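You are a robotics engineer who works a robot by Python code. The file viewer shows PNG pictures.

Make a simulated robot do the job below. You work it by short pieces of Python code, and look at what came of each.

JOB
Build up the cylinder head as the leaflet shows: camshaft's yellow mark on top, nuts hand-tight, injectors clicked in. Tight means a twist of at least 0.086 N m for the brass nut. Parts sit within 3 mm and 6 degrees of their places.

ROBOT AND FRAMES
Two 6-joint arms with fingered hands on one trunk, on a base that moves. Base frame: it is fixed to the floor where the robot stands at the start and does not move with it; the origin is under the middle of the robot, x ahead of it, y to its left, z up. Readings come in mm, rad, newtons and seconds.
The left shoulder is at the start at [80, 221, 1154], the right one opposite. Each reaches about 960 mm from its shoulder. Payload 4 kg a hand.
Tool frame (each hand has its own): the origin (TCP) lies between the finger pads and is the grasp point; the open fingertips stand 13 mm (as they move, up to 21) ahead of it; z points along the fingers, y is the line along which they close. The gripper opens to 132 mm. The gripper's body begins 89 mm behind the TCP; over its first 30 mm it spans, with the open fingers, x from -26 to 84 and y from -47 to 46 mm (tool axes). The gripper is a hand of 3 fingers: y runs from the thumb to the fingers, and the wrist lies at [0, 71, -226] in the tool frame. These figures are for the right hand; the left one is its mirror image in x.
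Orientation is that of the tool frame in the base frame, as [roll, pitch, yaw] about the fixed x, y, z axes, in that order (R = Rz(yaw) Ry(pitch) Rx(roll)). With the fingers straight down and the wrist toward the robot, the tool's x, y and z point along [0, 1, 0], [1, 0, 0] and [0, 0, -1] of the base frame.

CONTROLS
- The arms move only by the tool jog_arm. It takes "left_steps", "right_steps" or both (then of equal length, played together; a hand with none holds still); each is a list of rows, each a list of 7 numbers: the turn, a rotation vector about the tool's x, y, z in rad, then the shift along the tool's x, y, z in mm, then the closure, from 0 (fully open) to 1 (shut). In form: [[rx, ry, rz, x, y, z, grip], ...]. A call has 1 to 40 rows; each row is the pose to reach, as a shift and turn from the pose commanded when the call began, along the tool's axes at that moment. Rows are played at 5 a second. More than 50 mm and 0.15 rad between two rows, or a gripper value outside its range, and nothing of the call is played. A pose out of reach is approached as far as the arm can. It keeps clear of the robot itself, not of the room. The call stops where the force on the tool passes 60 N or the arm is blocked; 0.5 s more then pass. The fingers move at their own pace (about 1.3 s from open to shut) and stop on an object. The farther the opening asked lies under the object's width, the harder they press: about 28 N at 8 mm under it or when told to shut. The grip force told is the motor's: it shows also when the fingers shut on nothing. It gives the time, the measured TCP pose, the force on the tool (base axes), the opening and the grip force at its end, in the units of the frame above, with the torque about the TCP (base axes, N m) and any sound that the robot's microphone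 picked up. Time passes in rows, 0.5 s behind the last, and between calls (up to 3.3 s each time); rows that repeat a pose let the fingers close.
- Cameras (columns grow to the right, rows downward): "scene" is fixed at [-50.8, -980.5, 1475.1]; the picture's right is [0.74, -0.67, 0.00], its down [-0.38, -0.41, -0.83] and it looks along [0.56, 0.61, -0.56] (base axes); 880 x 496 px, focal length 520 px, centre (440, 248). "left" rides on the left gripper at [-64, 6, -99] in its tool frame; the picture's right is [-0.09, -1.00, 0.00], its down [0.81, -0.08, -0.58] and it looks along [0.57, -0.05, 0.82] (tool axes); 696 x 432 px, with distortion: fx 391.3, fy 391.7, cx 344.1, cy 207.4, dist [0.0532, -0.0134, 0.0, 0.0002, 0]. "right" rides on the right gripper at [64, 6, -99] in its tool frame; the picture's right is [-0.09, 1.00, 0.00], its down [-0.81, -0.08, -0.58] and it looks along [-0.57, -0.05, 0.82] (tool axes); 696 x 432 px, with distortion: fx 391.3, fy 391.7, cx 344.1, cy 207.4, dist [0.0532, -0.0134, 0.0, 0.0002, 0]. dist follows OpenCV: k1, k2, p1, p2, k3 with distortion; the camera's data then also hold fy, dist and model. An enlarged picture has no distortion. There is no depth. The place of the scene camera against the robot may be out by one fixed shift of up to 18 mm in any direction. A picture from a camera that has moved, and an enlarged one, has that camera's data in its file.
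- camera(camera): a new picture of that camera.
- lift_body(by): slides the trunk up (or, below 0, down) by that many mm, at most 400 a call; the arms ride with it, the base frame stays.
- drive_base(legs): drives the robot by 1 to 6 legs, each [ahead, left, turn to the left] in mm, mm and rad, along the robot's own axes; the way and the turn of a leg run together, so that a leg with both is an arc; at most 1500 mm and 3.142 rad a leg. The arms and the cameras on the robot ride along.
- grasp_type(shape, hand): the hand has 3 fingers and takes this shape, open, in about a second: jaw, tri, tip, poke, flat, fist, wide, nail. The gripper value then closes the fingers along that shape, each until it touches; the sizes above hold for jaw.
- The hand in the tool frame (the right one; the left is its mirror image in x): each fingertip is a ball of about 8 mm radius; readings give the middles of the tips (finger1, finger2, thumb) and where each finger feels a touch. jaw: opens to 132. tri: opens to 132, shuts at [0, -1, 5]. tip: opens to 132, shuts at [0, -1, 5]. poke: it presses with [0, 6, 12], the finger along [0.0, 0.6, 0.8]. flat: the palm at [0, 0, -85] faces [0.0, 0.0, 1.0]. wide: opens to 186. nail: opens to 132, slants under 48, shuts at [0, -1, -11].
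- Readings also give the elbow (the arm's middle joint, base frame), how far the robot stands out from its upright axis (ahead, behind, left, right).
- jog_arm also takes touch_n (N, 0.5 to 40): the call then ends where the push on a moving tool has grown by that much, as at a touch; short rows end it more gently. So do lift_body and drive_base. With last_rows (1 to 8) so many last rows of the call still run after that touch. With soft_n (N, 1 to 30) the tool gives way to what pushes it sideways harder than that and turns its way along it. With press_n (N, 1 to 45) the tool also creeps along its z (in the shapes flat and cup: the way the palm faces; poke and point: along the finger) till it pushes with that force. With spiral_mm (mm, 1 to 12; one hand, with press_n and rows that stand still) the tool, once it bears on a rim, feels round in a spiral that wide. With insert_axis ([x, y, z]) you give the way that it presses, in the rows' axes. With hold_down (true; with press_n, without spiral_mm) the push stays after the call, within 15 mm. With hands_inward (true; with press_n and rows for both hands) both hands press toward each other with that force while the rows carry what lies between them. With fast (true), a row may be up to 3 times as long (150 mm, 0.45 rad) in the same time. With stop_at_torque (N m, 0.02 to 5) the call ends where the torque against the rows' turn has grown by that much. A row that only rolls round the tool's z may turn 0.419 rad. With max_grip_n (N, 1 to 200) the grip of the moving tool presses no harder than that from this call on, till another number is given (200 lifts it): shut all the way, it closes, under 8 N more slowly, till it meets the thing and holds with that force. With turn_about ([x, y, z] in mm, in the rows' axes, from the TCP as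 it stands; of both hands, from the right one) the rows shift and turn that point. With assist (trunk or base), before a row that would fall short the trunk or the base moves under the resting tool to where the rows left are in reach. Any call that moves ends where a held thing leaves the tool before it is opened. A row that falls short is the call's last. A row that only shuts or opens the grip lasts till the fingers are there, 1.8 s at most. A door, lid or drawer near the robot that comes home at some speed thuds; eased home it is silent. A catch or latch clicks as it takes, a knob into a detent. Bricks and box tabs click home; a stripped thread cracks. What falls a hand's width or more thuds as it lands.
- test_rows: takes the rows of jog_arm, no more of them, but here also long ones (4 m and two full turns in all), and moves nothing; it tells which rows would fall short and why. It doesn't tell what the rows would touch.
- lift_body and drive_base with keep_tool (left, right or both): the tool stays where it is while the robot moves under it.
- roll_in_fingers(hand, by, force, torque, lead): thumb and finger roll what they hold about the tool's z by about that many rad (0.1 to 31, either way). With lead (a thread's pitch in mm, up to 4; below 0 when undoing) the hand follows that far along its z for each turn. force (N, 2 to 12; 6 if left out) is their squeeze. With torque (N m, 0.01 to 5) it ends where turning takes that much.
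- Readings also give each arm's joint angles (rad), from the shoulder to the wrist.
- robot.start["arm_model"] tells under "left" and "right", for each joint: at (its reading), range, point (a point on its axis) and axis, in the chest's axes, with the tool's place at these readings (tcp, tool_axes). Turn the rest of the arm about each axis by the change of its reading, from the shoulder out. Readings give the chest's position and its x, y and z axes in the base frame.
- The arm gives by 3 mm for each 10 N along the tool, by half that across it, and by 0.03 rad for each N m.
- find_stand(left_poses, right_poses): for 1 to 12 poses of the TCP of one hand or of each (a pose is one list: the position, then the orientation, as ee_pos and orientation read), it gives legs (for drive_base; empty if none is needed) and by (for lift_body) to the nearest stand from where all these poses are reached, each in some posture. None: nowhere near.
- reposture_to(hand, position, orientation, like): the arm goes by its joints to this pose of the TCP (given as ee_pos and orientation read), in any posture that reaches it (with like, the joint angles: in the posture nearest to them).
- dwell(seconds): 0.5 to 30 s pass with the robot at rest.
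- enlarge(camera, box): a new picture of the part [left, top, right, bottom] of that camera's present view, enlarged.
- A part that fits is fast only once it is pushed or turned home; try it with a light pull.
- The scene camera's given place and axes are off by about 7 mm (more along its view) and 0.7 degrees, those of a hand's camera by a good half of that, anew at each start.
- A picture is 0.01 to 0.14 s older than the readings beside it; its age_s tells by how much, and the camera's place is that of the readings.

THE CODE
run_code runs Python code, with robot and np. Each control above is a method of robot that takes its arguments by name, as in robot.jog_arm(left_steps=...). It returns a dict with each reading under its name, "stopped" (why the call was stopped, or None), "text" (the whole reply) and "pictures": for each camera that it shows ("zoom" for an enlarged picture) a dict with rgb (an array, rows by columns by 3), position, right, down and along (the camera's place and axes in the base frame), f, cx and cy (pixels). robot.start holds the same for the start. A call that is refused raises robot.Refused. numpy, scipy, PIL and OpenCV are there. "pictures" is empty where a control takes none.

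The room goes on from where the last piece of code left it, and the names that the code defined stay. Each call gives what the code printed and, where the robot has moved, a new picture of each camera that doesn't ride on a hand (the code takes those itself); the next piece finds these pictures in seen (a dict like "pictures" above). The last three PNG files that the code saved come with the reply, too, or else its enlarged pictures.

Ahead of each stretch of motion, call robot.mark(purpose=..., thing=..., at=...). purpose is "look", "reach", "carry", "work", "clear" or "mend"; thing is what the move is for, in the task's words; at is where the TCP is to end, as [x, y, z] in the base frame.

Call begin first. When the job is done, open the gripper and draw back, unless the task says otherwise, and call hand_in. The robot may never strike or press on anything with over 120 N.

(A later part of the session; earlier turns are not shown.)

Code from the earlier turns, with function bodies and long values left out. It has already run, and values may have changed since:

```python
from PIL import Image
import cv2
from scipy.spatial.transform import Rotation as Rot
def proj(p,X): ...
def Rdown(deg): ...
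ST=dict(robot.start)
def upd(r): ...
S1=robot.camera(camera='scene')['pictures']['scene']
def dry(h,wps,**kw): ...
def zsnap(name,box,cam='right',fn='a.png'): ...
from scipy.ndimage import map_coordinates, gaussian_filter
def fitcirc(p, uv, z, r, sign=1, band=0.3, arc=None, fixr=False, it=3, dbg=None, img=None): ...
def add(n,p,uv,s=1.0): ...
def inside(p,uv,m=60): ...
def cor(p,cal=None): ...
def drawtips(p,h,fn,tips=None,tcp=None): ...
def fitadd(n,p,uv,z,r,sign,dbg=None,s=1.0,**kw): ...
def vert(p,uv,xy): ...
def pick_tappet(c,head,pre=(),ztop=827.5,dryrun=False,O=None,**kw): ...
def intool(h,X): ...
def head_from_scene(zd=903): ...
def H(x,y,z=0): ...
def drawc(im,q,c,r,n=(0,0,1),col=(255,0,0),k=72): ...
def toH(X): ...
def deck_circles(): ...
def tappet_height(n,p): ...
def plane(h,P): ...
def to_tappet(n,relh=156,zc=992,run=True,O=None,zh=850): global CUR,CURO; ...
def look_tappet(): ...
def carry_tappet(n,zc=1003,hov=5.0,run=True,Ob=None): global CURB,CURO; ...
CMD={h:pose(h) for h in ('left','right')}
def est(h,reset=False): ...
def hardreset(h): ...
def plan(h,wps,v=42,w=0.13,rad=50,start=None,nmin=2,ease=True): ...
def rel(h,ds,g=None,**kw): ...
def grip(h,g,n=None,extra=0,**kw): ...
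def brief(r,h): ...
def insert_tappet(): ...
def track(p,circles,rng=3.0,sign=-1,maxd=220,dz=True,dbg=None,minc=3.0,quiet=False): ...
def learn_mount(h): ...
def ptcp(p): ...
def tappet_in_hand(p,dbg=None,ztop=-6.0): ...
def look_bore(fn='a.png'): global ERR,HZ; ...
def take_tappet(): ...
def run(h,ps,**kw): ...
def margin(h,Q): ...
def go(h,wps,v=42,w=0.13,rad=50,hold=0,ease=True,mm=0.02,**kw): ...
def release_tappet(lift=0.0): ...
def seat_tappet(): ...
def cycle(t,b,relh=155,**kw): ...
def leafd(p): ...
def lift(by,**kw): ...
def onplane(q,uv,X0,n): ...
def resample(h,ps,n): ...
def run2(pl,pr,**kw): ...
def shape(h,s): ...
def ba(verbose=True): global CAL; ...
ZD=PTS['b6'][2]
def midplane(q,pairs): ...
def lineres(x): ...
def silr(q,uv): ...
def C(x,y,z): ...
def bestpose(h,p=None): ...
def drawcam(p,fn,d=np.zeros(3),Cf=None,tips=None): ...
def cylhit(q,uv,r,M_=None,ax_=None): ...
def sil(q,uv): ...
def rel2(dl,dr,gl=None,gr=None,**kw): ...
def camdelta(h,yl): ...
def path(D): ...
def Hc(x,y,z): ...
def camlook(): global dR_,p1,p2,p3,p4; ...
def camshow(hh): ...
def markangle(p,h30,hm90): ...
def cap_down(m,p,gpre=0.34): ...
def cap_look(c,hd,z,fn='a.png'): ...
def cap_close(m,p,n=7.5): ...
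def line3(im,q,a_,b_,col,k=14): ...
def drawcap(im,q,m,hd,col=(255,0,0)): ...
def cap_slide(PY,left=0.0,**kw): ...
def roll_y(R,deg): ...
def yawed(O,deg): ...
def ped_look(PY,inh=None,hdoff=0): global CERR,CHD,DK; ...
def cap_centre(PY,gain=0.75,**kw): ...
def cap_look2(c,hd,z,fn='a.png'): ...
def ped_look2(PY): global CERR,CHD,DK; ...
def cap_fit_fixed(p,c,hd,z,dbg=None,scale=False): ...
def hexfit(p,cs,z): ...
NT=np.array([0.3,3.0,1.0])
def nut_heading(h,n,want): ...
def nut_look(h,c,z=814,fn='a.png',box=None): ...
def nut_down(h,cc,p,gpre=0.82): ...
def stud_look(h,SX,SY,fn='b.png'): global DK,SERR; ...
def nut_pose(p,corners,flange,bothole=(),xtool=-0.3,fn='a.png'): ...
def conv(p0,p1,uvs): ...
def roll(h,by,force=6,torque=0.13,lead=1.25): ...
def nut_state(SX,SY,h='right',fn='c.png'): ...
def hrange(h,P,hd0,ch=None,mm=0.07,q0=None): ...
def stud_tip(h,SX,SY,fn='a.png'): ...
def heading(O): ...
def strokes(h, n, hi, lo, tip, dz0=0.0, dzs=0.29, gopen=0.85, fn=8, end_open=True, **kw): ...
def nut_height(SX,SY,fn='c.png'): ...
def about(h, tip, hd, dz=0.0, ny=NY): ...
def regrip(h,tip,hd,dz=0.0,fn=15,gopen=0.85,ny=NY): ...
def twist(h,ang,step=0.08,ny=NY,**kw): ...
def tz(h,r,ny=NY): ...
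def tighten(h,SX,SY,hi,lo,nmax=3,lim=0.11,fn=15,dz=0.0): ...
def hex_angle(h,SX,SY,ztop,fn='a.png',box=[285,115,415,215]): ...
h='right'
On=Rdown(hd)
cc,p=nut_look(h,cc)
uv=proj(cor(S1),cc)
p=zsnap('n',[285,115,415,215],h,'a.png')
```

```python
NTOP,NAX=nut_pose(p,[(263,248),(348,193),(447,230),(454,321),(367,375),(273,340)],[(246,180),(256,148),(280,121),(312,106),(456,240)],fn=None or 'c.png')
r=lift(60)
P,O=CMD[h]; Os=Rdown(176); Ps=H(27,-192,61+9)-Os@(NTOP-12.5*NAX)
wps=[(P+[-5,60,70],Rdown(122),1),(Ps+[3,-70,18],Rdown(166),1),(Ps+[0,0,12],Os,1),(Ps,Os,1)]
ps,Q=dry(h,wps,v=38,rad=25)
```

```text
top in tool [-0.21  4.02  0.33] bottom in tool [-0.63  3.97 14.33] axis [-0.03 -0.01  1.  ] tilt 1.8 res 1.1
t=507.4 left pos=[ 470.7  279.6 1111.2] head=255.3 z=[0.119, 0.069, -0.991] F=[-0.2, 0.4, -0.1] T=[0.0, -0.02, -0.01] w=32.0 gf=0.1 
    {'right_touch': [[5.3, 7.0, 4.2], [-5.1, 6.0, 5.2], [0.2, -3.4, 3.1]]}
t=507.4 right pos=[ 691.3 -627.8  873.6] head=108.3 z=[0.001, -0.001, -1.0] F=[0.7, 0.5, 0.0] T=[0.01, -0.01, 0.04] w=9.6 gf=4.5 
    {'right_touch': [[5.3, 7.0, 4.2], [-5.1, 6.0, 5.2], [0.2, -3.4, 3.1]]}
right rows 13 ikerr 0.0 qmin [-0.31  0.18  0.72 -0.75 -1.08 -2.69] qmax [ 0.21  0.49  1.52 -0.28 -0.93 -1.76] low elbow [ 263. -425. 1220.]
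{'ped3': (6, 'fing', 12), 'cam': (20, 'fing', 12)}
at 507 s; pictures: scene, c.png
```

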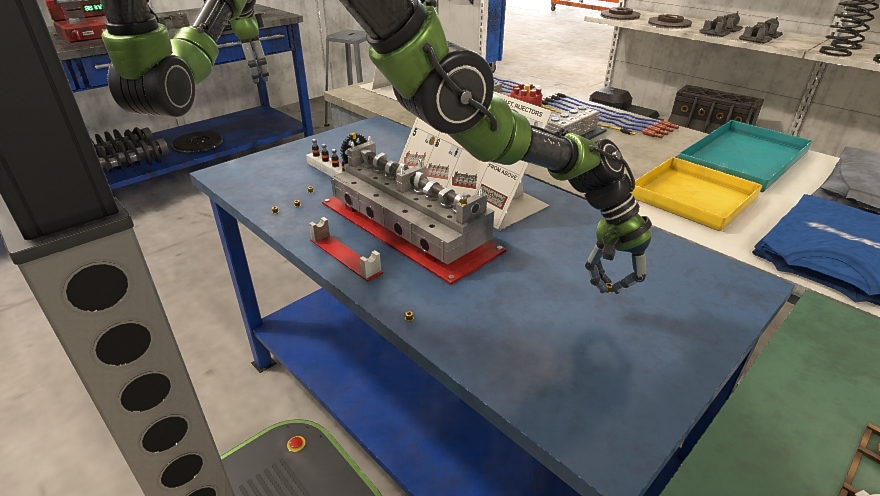

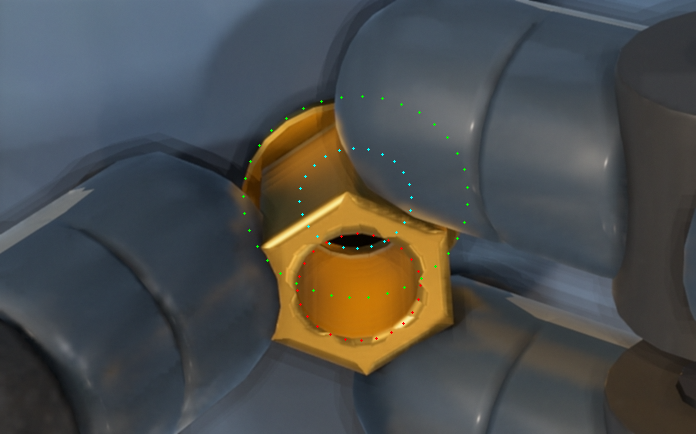

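```python
robot.mark(purpose='carry',thing='brass nut',at=Ps.tolist())
r=go(h,wps,v=38,rad=25)
p=zsnap('n',[285,115,415,215],h,'a.png'); stud_look(h,27,-192); nut_state(27,-192,None)
```

```text
t=510.7 right pos=[ 663.6 -306.   985.2] head=176.2 z=[-0.001, 0.0, -1.0] F=[0.4, -0.1, -0.4] T=[0.04, 0.0, -0.05] w=7.6 gf=5.0 
    {'right_touch': [[6.0, 6.3, 5.6], [-6.2, 7.0, 5.0], [-0.3, -3.1, 3.4]]}
track [-0.01  1.08  0.1 ] inliers 88 / 92
nut bottom rel. stud tip [-2.13  3.43  7.97]
at 511 s; pictures: scene, a.png, b.png, c.png
```

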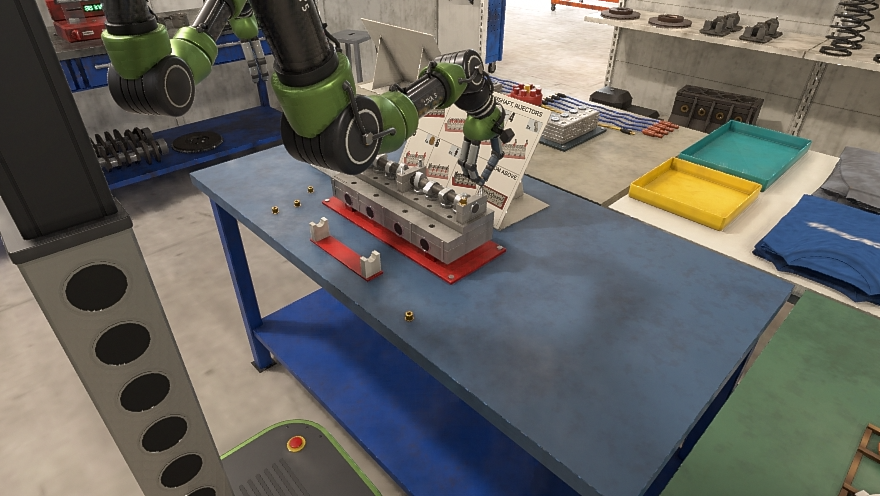

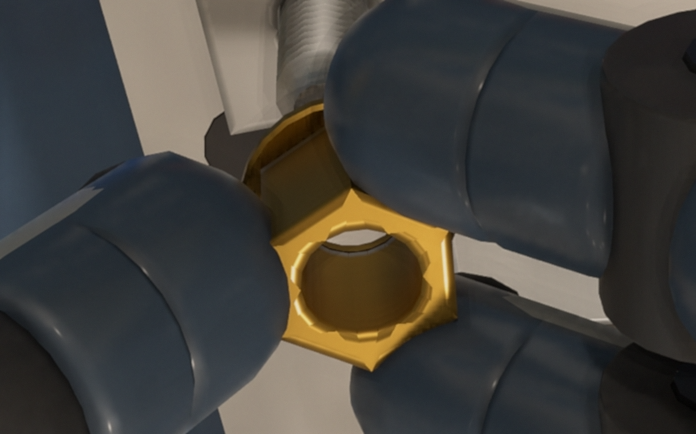

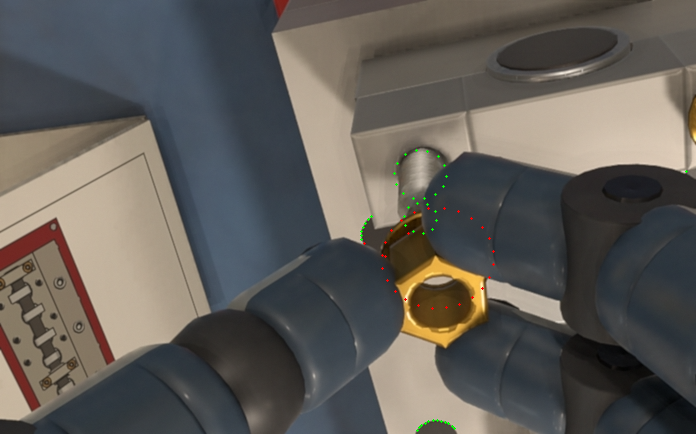

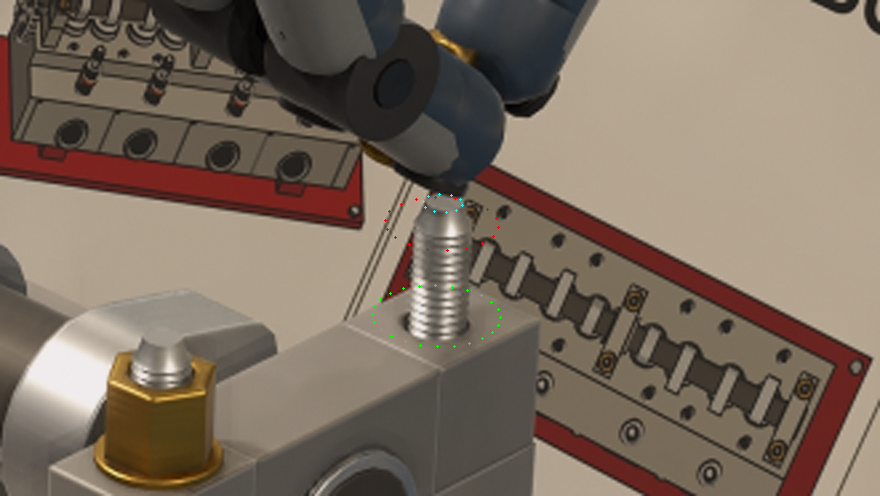

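```python
NTOP=np.array([-0.3,4.3,0.3])
D=-(SERR)*[0.8,0.8,0]
r=rel(h,[D*0.6+[0,0,-2],D+[0,0,-4],D+[0,0,-5]])
stud_look(h,27,-192); nut_state(27,-192,None)
```

```text
t=512.2 right pos=[ 666.9 -308.2  982.2] head=176.1 z=[0.002, -0.0, -1.0] F=[-0.4, -0.4, 0.1] T=[-0.02, 0.05, -0.02] w=7.6 gf=5.3 
    {'right_touch': [[6.2, 7.0, 4.7], [-6.1, 6.7, 5.3], [-0.9, -3.3, 2.7]]}
track [ 0.37 -1.12  0.99] inliers 70 / 76
nut bottom rel. stud tip [-0.19 -0.25  3.79]
at 512 s; pictures: scene, b.png, c.png
```

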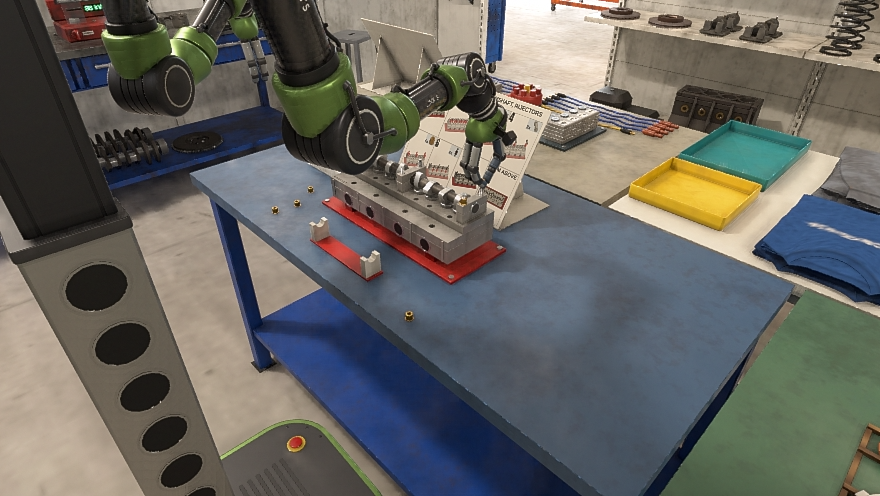

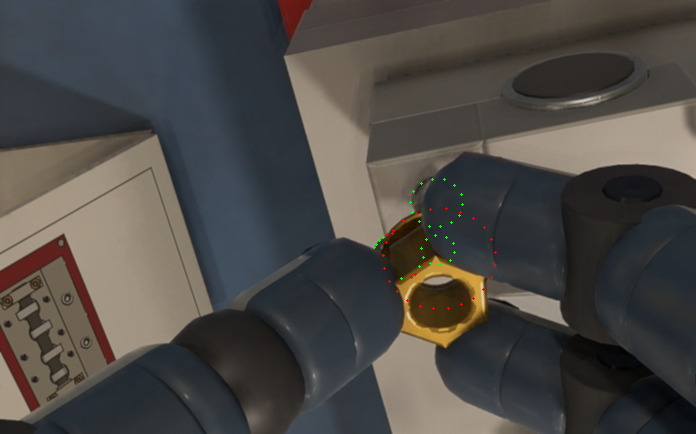

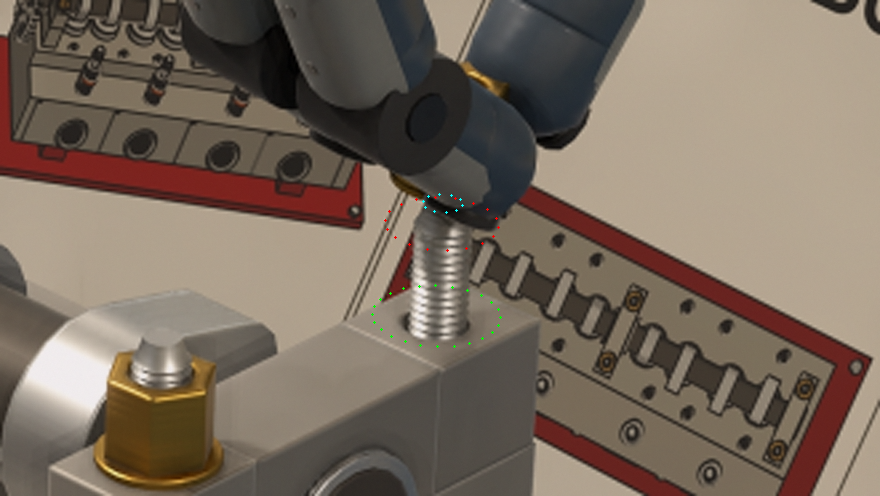

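```python
robot.mark(purpose='carry',thing='brass nut',at=H(27,-192,61).tolist())
r=rel(h,[[0,0,-z] for z in (2.5,5,7.5,10,12.5,15,17,18.5,20,21)],touch_n=3.5)
tip=stud_tip(h,27,-192); nut_state(27,-192,None)
```

```text
t=514.8 right pos=[ 665.9 -309.2  963.2] head=176.1 z=[-0.001, 0.0, -1.0] F=[-0.5, 0.8, -0.9] T=[0.02, 0.01, 0.02] w=7.5 gf=4.8 STOP: stopped in row 10 (right hand): the force on the tool changed by as much as was asked; the commanded pose now lies on the row's line, as far along as the tool got
    {'right_touch': [[6.3, 7.9, 8.8], [-7.6, 7.1, 5.0], [0.3, -2.4, 4.0]]}
stud tip in tool [-0.66  4.81 -0.12] d [ 0.22 -0.53 -0.  ]
at 515 s; pictures: scene, a.png, c.png
```

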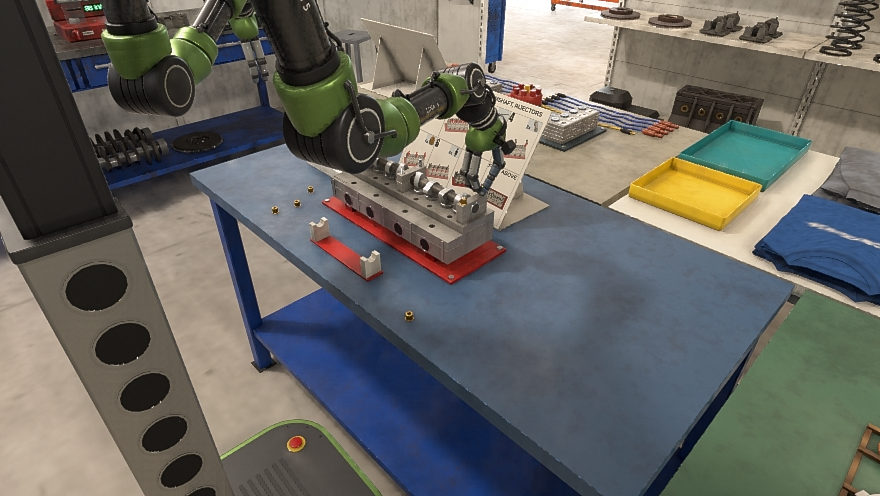

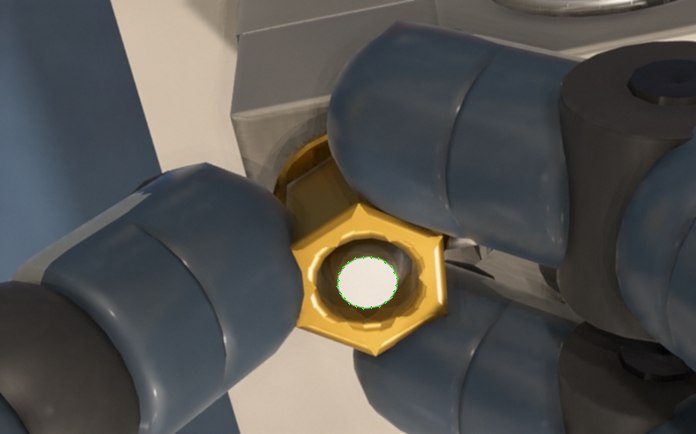

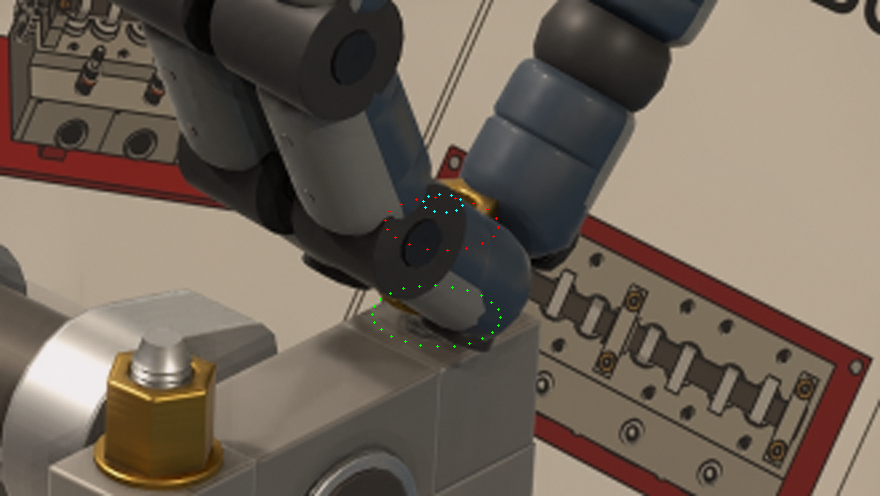

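```python
NY=3.5
robot.mark(purpose='work',thing='brass nut',at=H(27,-192,59).tolist())
r=strokes(h,3,178,52,tip*[1,0,0]+[0,NY+0.5,0],dzs=0.15,fn=7)
a0,zt,tip=hex_angle(h,27,-192,60); nut_state(27,-192,None)
```

```text
t=527.4 right pos=[ 660.6 -309.9  962.9] head=51.7 z=[0.003, -0.002, -1.0] F=[-0.2, -0.5, 0.3] T=[0.01, -0.02, 0.03] w=19.4 gf=0.1 
flat normal 14.0 top z 59.0 score 41.2 tip [-0.58  3.8   0.59]
at 527 s; pictures: scene, a.png, c.png
```

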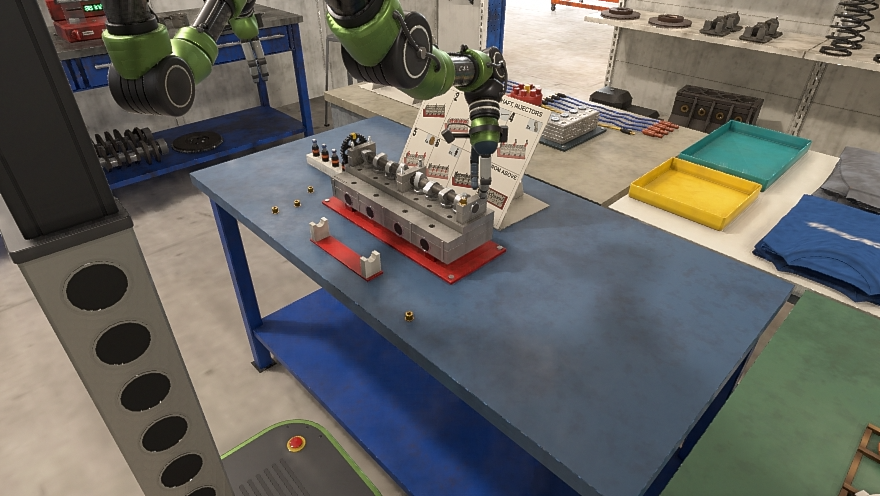

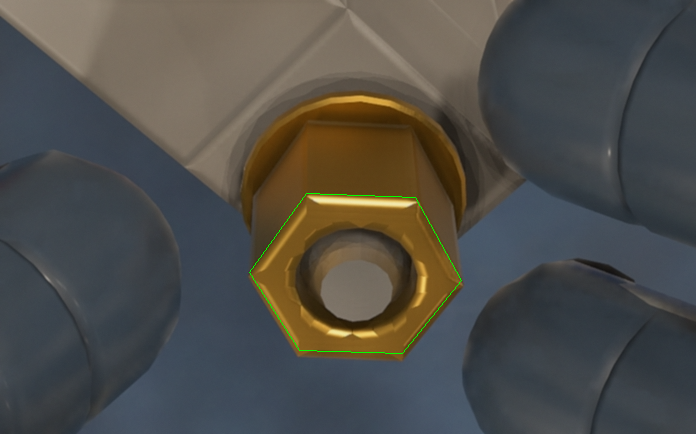

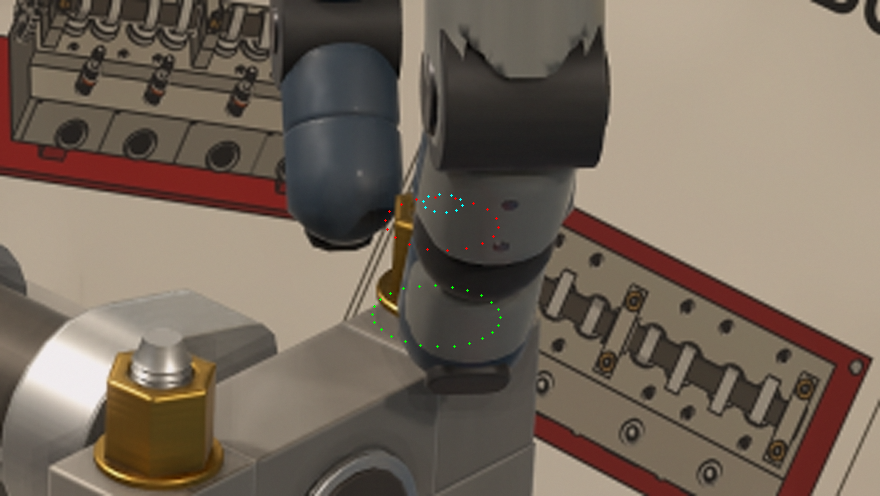

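```python
def hex_angle(h,SX,SY,ztop,fn='a.png',box=None,rng=1.5):
    if box is None: box=[285,110,415,215] if h=='right' else [272,110,402,215]
    p=zsnap('hx',box,h,None); q=cor(p); rgb=p['rgb'].astype(float); yel=gaussian_filter(rgb[...,0]-rgb[...,2],1.0); lum=gaussian_filter(rgb[...,0]+rgb[...,1],0.8)
    im=p['rgb'].copy(); d=track(p,[(H(SX,SY,61),2.55)],rng=3,sign=1,dz=False,quiet=True,minc=1.2,dbg=im); ok=d is not None; d=d if ok else np.zeros(3)
    c=H(SX,SY,ztop)+d; best=[]; R=np.array([q['right'],q['down'],q['along']]); pos=np.array(q['position'])
    def pj(X): C=(X-pos)@R.T; return np.c_[q['f']*C[:,0]/C[:,2]+q['cx'],q['f']*C[:,1]/C[:,2]+q['cy']]
    def samp(im_,X): uv=pj(X); return map_coordinates(im_,[uv[:,1],uv[:,0]],order=1,mode='nearest')
    T=np.tile([-3,-1.5,0,1.5,3],6)
    for dz in np.arange(-rng,rng+.1,0.2):
      for a0 in np.arange(0,60,1.):
        A=np.repeat(np.radians(a0+60*np.arange(6)),5); n=np.c_[np.cos(A),np.sin(A),0*A]; t=np.c_[-np.sin(A),np.cos(A),0*A]; B=c+[0,0,dz]+t*T[:,None]
        best.append((np.mean(np.clip(samp(yel,B+n*6.25)-samp(yel,B+n*6.7),-10,80)),a0,dz))
    v,a0,dz=max(best); A=np.radians(a0+30+60*np.arange(6)); cv2.polylines(im,[np.round(pj(c+[0,0,dz]+7.5*np.c_[np.cos(A),np.sin(A),0*A])).astype(np.int32)],True,(0,255,0),1)
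    if fn: Image.fromarray(im).save(fn)
    P,O=ptcp(p); t=O.T@(H(SX,SY,61)+d-P); print('flat normal',a0,'top z',round(ztop+dz,1),'score',round(v,1),'tip',t,'' if ok else 'NO TIP'); return a0,ztop+dz,t
a0,zt,tip=hex_angle(h,27,-192,59.7)
for k in range(3):
    assert abs(tip[0])<2.5 and abs(tip[1]-NY)<2.5
    r=strokes(h,2,178,52,tip*[0.6,0.6,0]+[0,0.4*NY,0],dzs=0.15,fn=7)
    if r.get('stopped'): break
    a0,zt,tip=hex_angle(h,27,-192,zt-0.83)
nut_state(27,-192,None)
```

```text
flat normal 14.0 top z 60.0 score 51.7 tip [-0.59  3.8   0.59] 
t=537.9 right pos=[ 660.7 -309.4  961.9] head=52.4 z=[-0.001, 0.002, -1.0] F=[-0.2, 0.3, 0.1] T=[0.0, 0.03, -0.02] w=20.9 gf=0.1 
flat normal 2.0 top z 58.7 score 55.2 tip [-0.76  3.4  -2.12] 
t=548.7 right pos=[ 659.8 -312.   962.8] head=51.7 z=[0.0, -0.001, -1.0] F=[0.0, -0.1, 0.9] T=[0.01, 0.03, -0.01] w=20.4 gf=0.2 
flat normal 56.0 top z 57.7 score 59.1 tip [ 0.66  4.92 -1.16] 
t=559.0 right pos=[ 661.3 -311.5  961.8] head=52.2 z=[0.004, -0.003, -1.0] F=[0.9, 0.7, 0.0] T=[0.03, -0.02, -0.01] w=18.1 gf=0.0 
flat normal 56.0 top z 57.0 score 58.3 tip [ 1.18  3.44 -1.26]
at 559 s; pictures: scene, a.png, c.png
```

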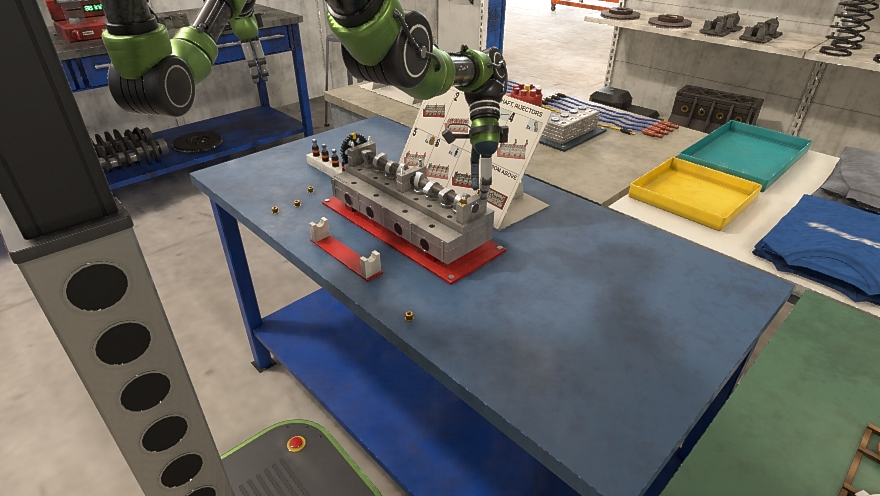

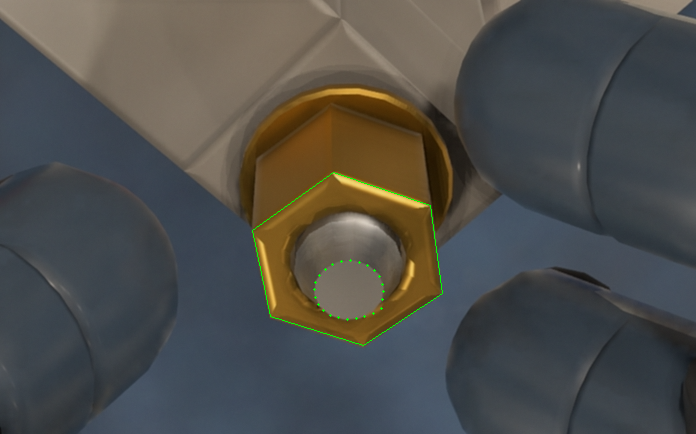

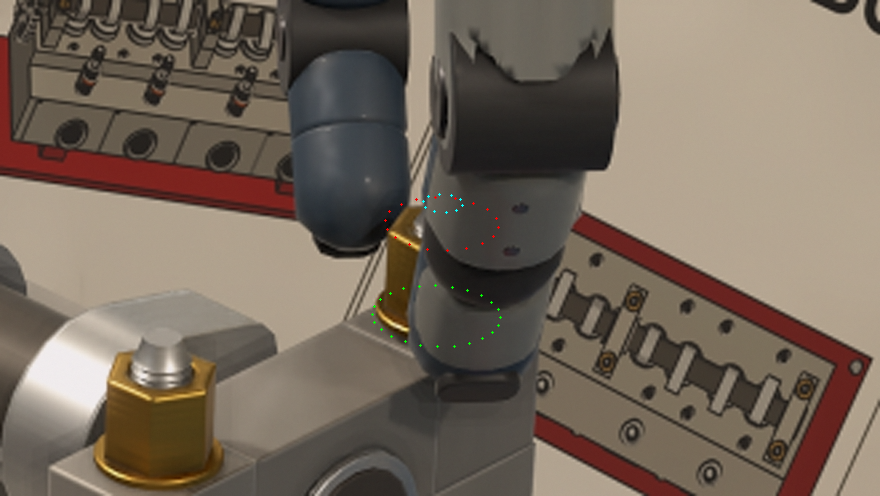

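```python
r=strokes(h,2,178,52,tip*[0.6,0.6,0]+[0,0.4*NY,0],dzs=0.1,fn=7)
a0,zt,tip=hex_angle(h,27,-192,zt-0.83); nut_state(27,-192,None)
```

```text
t=569.6 right pos=[ 657.9 -309.3  962. ] head=51.6 z=[0.0, 0.0, -1.0] F=[0.0, -0.3, -0.1] T=[-0.03, 0.0, -0.01] w=20.0 gf=0.1 
flat normal 2.0 top z 56.5 score 49.7 tip [-2.39  4.51 -1.17]
at 570 s; pictures: scene, a.png, c.png
```

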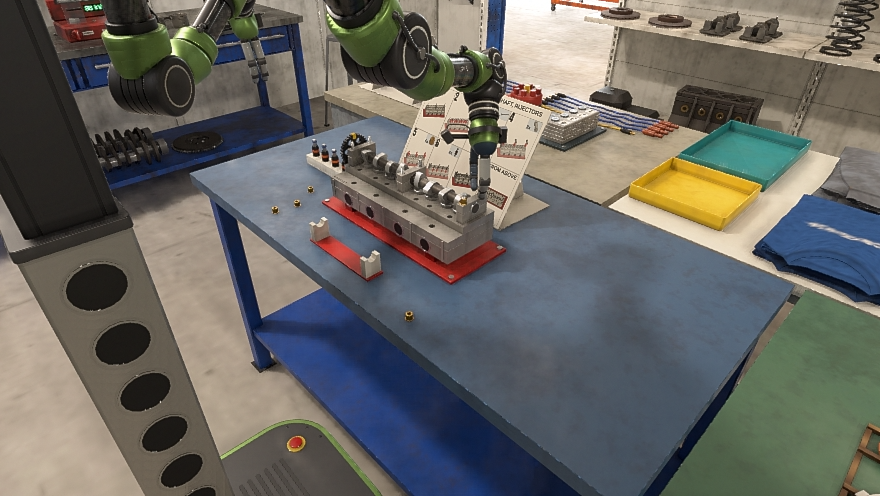

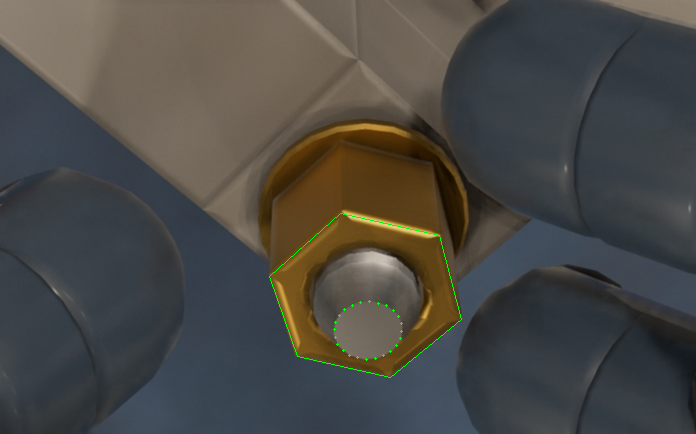

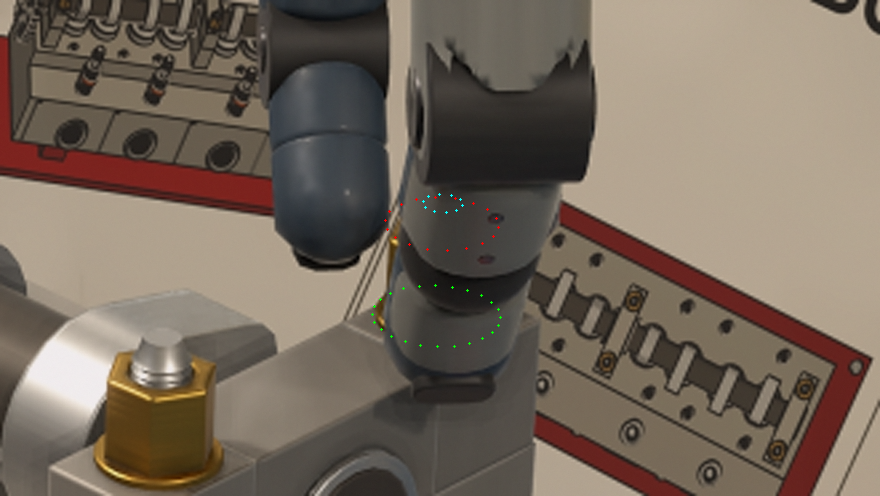

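```python
def tstroke(h,SX,SY,hi,lo,tip,fn=10,lim=0.12,step=0.15,zt=58.5,g=0.7):
    r=regrip(h,np.array([tip[0]*g,NY+(tip[1]-NY)*g,0]),hi,dz=float(np.clip(ZD+zt-CMD[h][0][2],-2,2)),fn=fn,ny=NY); t0=tz(h,r,NY)
    if r.get('stopped'): return r
    r=twist(h,np.radians(hi-lo),step=step,ny=NY,stop_at_torque=lim); print('  Tz before',round(t0,3),'after',round(tz(h,r,NY),3),ST[h+'_fingertips'])
    return r
r=tstroke(h,27,-192,178,54,tip)
tip=stud_tip(h,27,-192); nut_state(27,-192,None)
```

```text
t=573.1 right pos=[ 667.7 -310.2  960.4] head=177.7 z=[0.002, 0.001, -1.0] F=[-0.73, -0.11, 0.13] T=[-0.01, 0.02, -0.01] w=2.6 gf=6.6 
    {'right_touch': [[5.7, 5.8, 7.8], [-7.3, 10.9, 7.5], [-0.5, -1.5, 3.1]]}
t=576.5 right pos=[ 658.3 -311.1  961.2] head=54.4 z=[-0.006, -0.003, -1.0] F=[-5.3, -1.1, -0.1] T=[0.05, 0.01, 0.02] w=1.7 gf=10.5 
    {'right_touch': [[7.0, 4.7, 11.4], [-7.5, 9.3, 9.8], [0.8, -1.8, 3.8]]}
  Tz before -0.01 after 0.007 [[11.9, 6.9, 4.8], [-11.3, 11.9, 5.3], [0.1, -9.2, 4.3]]
stud tip in tool [-1.6   4.79 -2.52] d [ 1.22 -1.02 -0.  ]
at 576 s; pictures: scene, a.png, c.png
```

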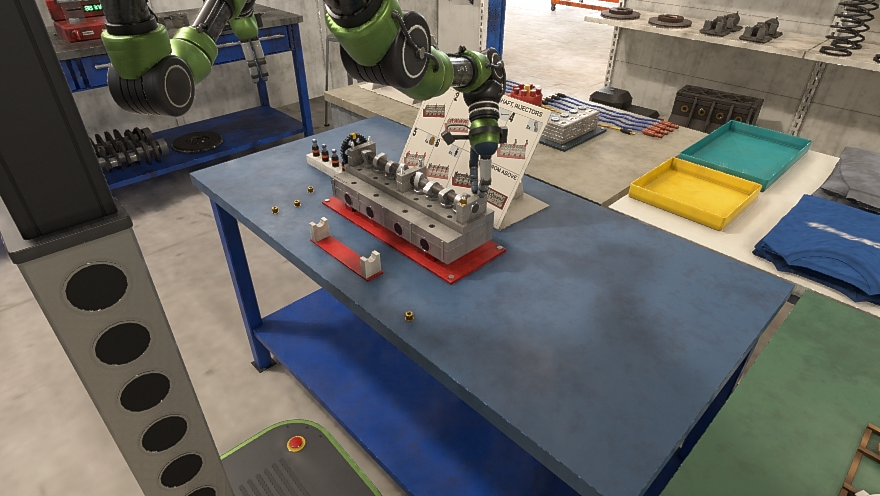

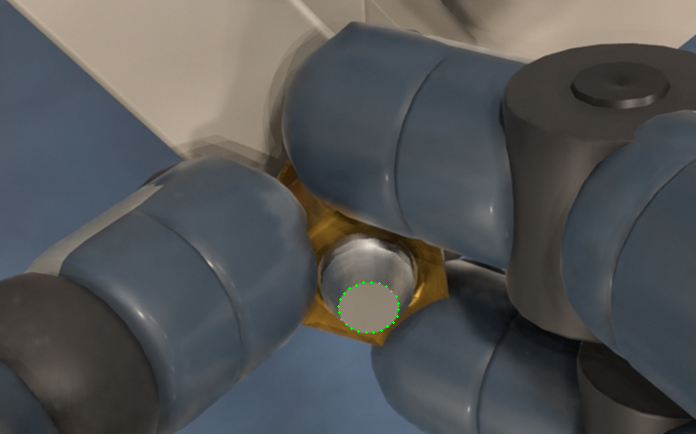

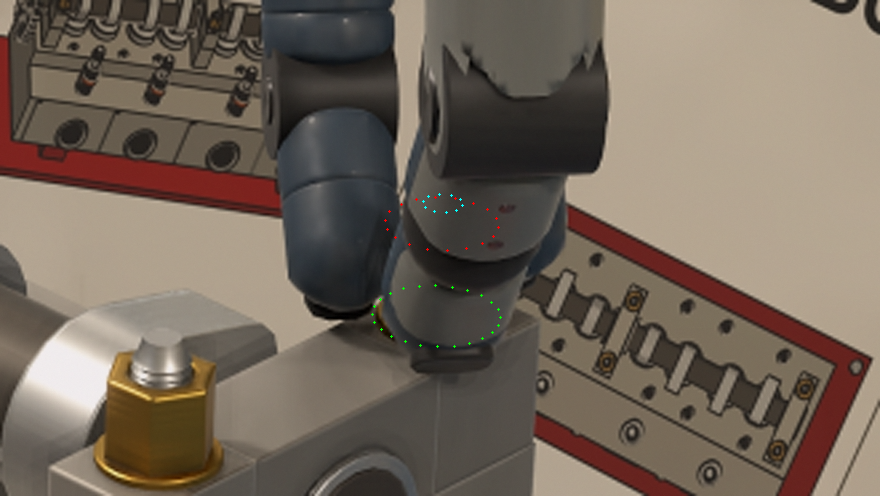

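```python
def twist(h,ang,step=0.08,ny=None,shift=(0,0,0),**kw):
    ny=NY if ny is None else ny
    m=int(np.ceil(abs(ang)/step)); Pc,Oc=CMD[h]; s=Oc.T@np.array(shift,float); rows=[[0,0,float(ang*k/m),*map(float,s*k/m),1.0] for k in range(1,m+1)]
    piv=np.array([0,ny,0.]); r=upd(robot.jog_arm(**{h+'_steps':rows},turn_about=piv.tolist(),**kw))
    if r.get('stopped'): hardreset(h)
    else:
        O2=Oc@Rot.from_rotvec([0,0,ang]).as_matrix(); CMD[h]=(Pc+Oc@(piv+s)-O2@piv,O2); est(h)
    brief(r,h); return r
def tstroke(h,SX,SY,hi,lo,tip,fn=10,lim=0.12,step=0.15,zt=58.5,g=0.7,shift=(0,0,0)):
    r=regrip(h,np.array([tip[0]*g,NY+(tip[1]-NY)*g,0]),hi,dz=float(np.clip(ZD+zt-CMD[h][0][2],-2,2)),fn=fn,ny=NY); t0=tz(h,r,NY)
    if r.get('stopped'): return r
    r=twist(h,np.radians(hi-lo),step=step,ny=NY,stop_at_torque=lim,shift=shift); print('  Tz before',round(t0,3),'after',round(tz(h,r,NY),3),ST[h+'_fingertips'])
    return r
r=tstroke(h,27,-192,176,54,tip,g=0.0,shift=(2,0,0))
tip=stud_tip(h,27,-192); nut_state(27,-192,None)
```

```text
t=581.5 right pos=[ 666.7 -309.7  961.9] head=176.0 z=[0.005, -0.001, -1.0] F=[-1.56, -0.16, -0.03] T=[-0.02, 0.08, 0.01] w=3.0 gf=10.6 
    {'right_touch': [[7.4, 7.8, 12.8], [-7.0, 6.4, 5.0], [0.9, -2.6, 2.4]]}
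t=585.4 right pos=[ 661.3 -315.2  961.1] head=54.0 z=[-0.002, -0.003, -1.0] F=[-4.4, -6.3, -0.4] T=[-0.05, -0.01, 0.06] w=2.0 gf=10.4 
    {'right_touch': [[5.9, -0.3, 2.1], None, [3.4, -1.9, 3.4]]}
  Tz before 0.009 after 0.061 [[11.3, -5.1, 0.5], [-12.3, 4.0, 2.0], [-0.1, -8.1, 2.1]]
stud tip in tool [ 2.06  4.95 -2.15] d [ 1.03 -1.8   0.  ]
at 585 s; pictures: scene, a.png, c.png
```

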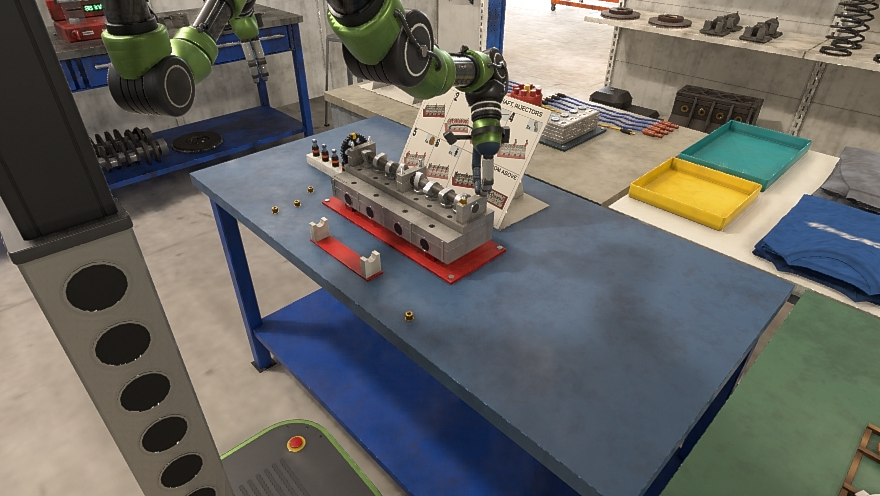

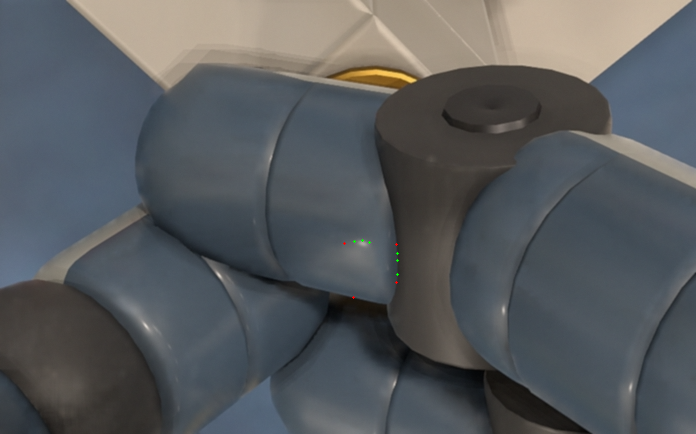

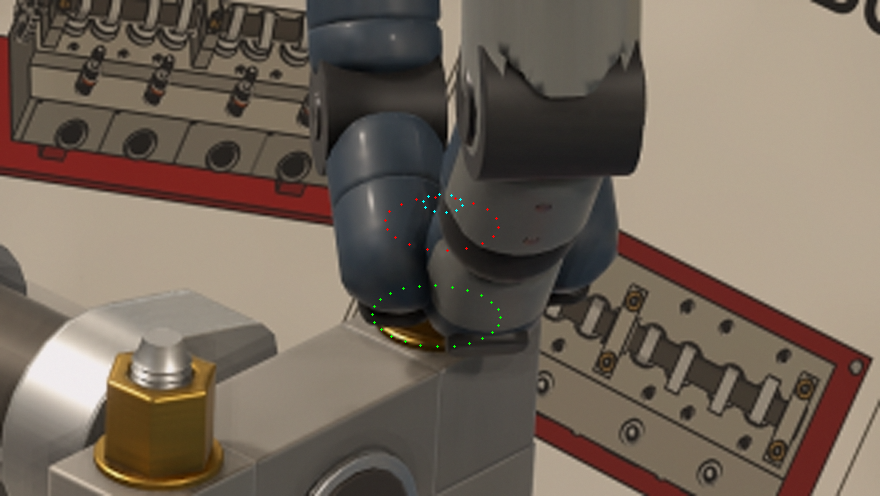

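```python
r=rel(h,[[0,1,1],[0,2,1.5]],[0.84,0.84]); print(ST['right_fingertips'])
a0,zt,tip=hex_angle(h,27,-192,56); nut_state(27,-192,None)
```

```text
t=586.3 right pos=[ 663.9 -308.   965.3] head=54.0 z=[0.004, 0.002, -1.0] F=[1.2, -0.1, 0.3] T=[0.02, 0.0, 0.0] w=22.8 gf=0.1 
[[11.9, 17.9, 5.3], [-11.7, 18.9, 5.5], [0.3, -21.7, 4.7]]
flat normal 18.0 top z 55.7 score 53.1 tip [1.58 0.21 1.47]
at 586 s; pictures: scene, a.png, c.png
```

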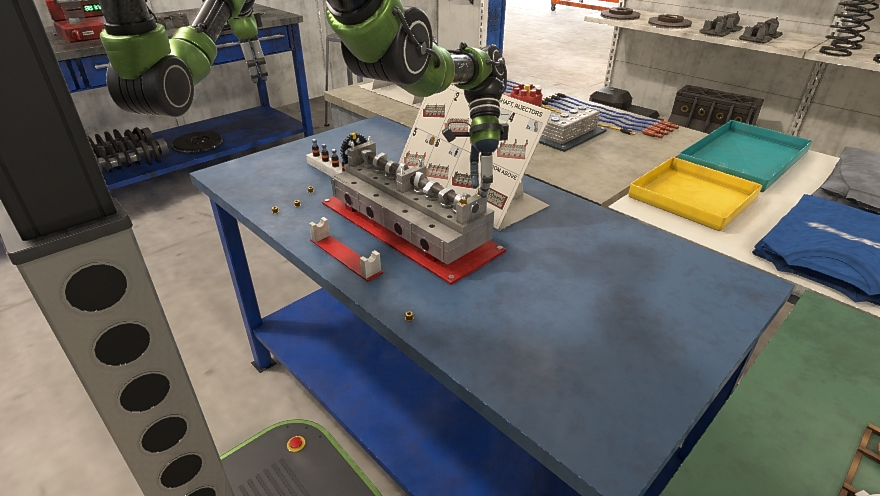

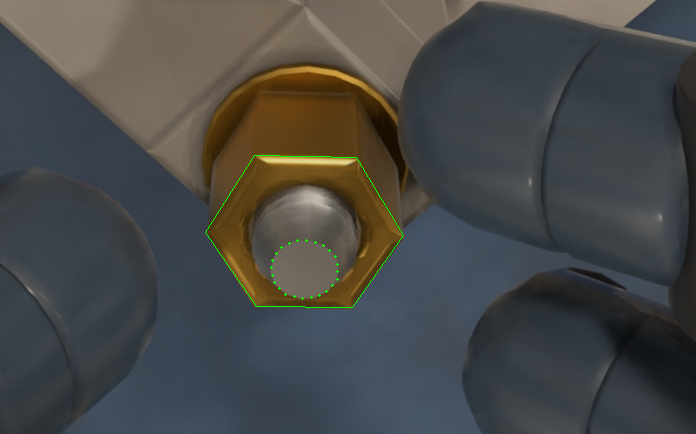

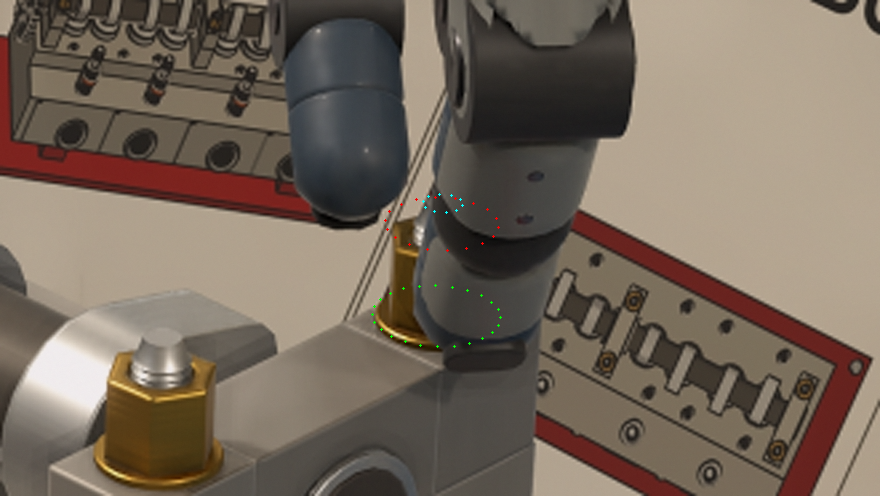

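```python
def final(h,SX,SY,hd,tip,zt=57.2,fn=11,lim=0.12,ang=0.45,g=0.85):
    robot.mark(purpose='work',thing='brass nut',at=H(SX,SY,zt).tolist())
    r=regrip(h,np.array([tip[0]*g,NY+(tip[1]-NY)*g,0]),hd,dz=(ZD+zt)-CMD[h][0][2],fn=fn,ny=NY); t0=tz(h,r,NY); print('Tz0',round(t0,3),ST[h+'_fingertips'])
    zsnap('n3z',[280,115,410,215],h,'b.png')
    if r.get('stopped'): return r
    r=twist(h,ang,step=0.05,stop_at_torque=lim); print('Tz',round(tz(h,r,NY),3),ST[h+'_fingertips'])
    zsnap('n3z',[280,115,410,215],h,'a.png'); return r
r=final(h,27,-192,82,tip); nut_state(27,-192,None)
```

```text
t=588.7 right pos=[ 661.4 -310.4  960.5] head=81.8 z=[-0.002, -0.0, -1.0] F=[0.07, 0.2, 0.69] T=[0.05, 0.01, -0.03] w=5.2 gf=11.2 
    {'right_touch': [[7.0, 4.9, 11.2], [-6.2, 7.1, 7.5], [-0.7, -4.3, 3.0]]}
Tz0 -0.03 [[12.5, 8.0, 6.2], [-12.6, 10.1, 4.7], [0.1, -11.1, 3.4]]
t=592.1 right pos=[ 659.7 -309.6  958.7] head=56.5 z=[-0.009, 0.001, -1.0] F=[-4.4, 2.2, 0.3] T=[0.03, 0.06, 0.08] w=4.3 gf=10.6 
    {'right_touch': [[6.6, 4.8, 11.9], [-7.1, 8.0, 10.0], [0.3, -4.2, 2.8]]}
Tz 0.063 [[11.0, 4.6, 5.1], [-11.7, 11.3, 5.1], [0.1, -11.1, 3.4]]
at 592 s; pictures: scene, b.png, a.png, c.png
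```

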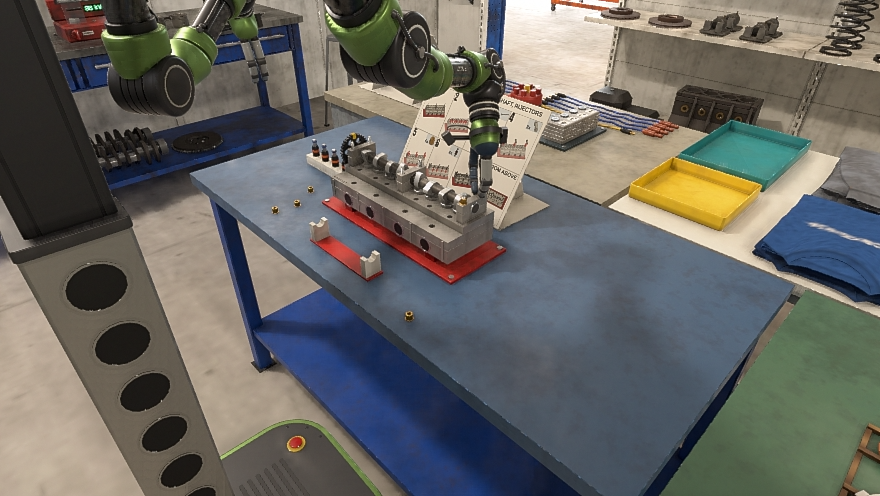

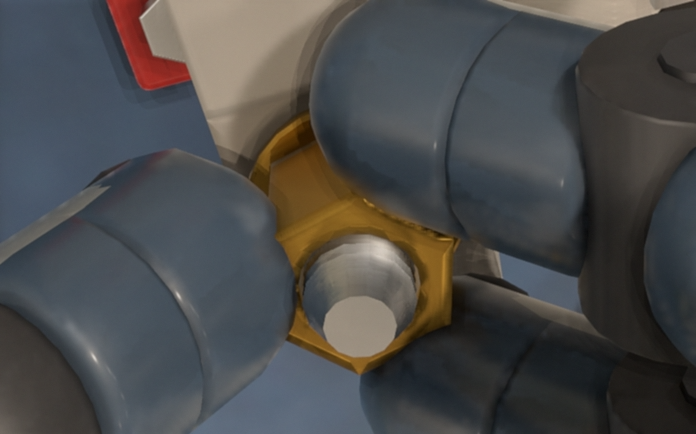

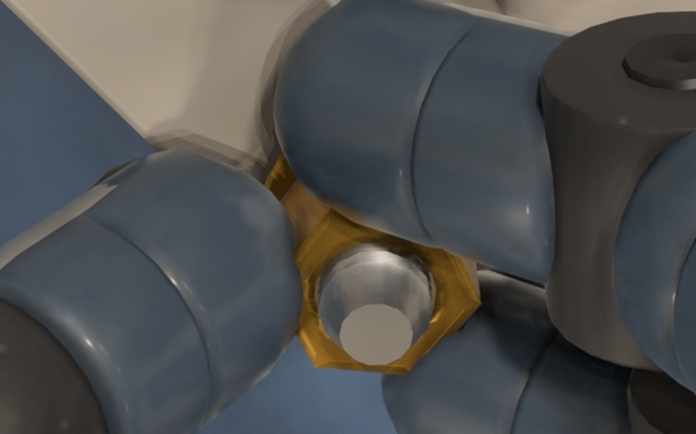

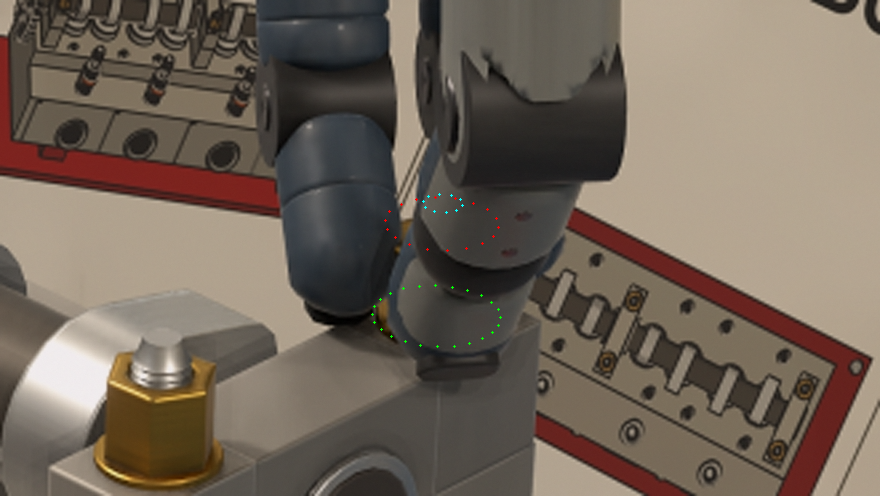

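```python
r=rel(h,[[0.5,0,0.5]],[0.80]); print(ST['right_fingertips'])
a0,zt,tip=hex_angle(h,27,-192,55.7)
```

```text
t=594.1 right pos=[ 661.8 -310.4  961.3] head=56.0 z=[0.001, 0.004, -1.0] F=[0.7, -0.1, -0.1] T=[-0.03, 0.02, 0.0] w=27.2 gf=0.0 
[[12.5, 22.4, 5.0], [-12.6, 21.0, 5.3], [0.5, -22.1, 4.3]]
flat normal 17.0 top z 56.0 score 48.8 tip [-0.41  2.92 -1.02]
at 594 s; pictures: scene, a.png
```

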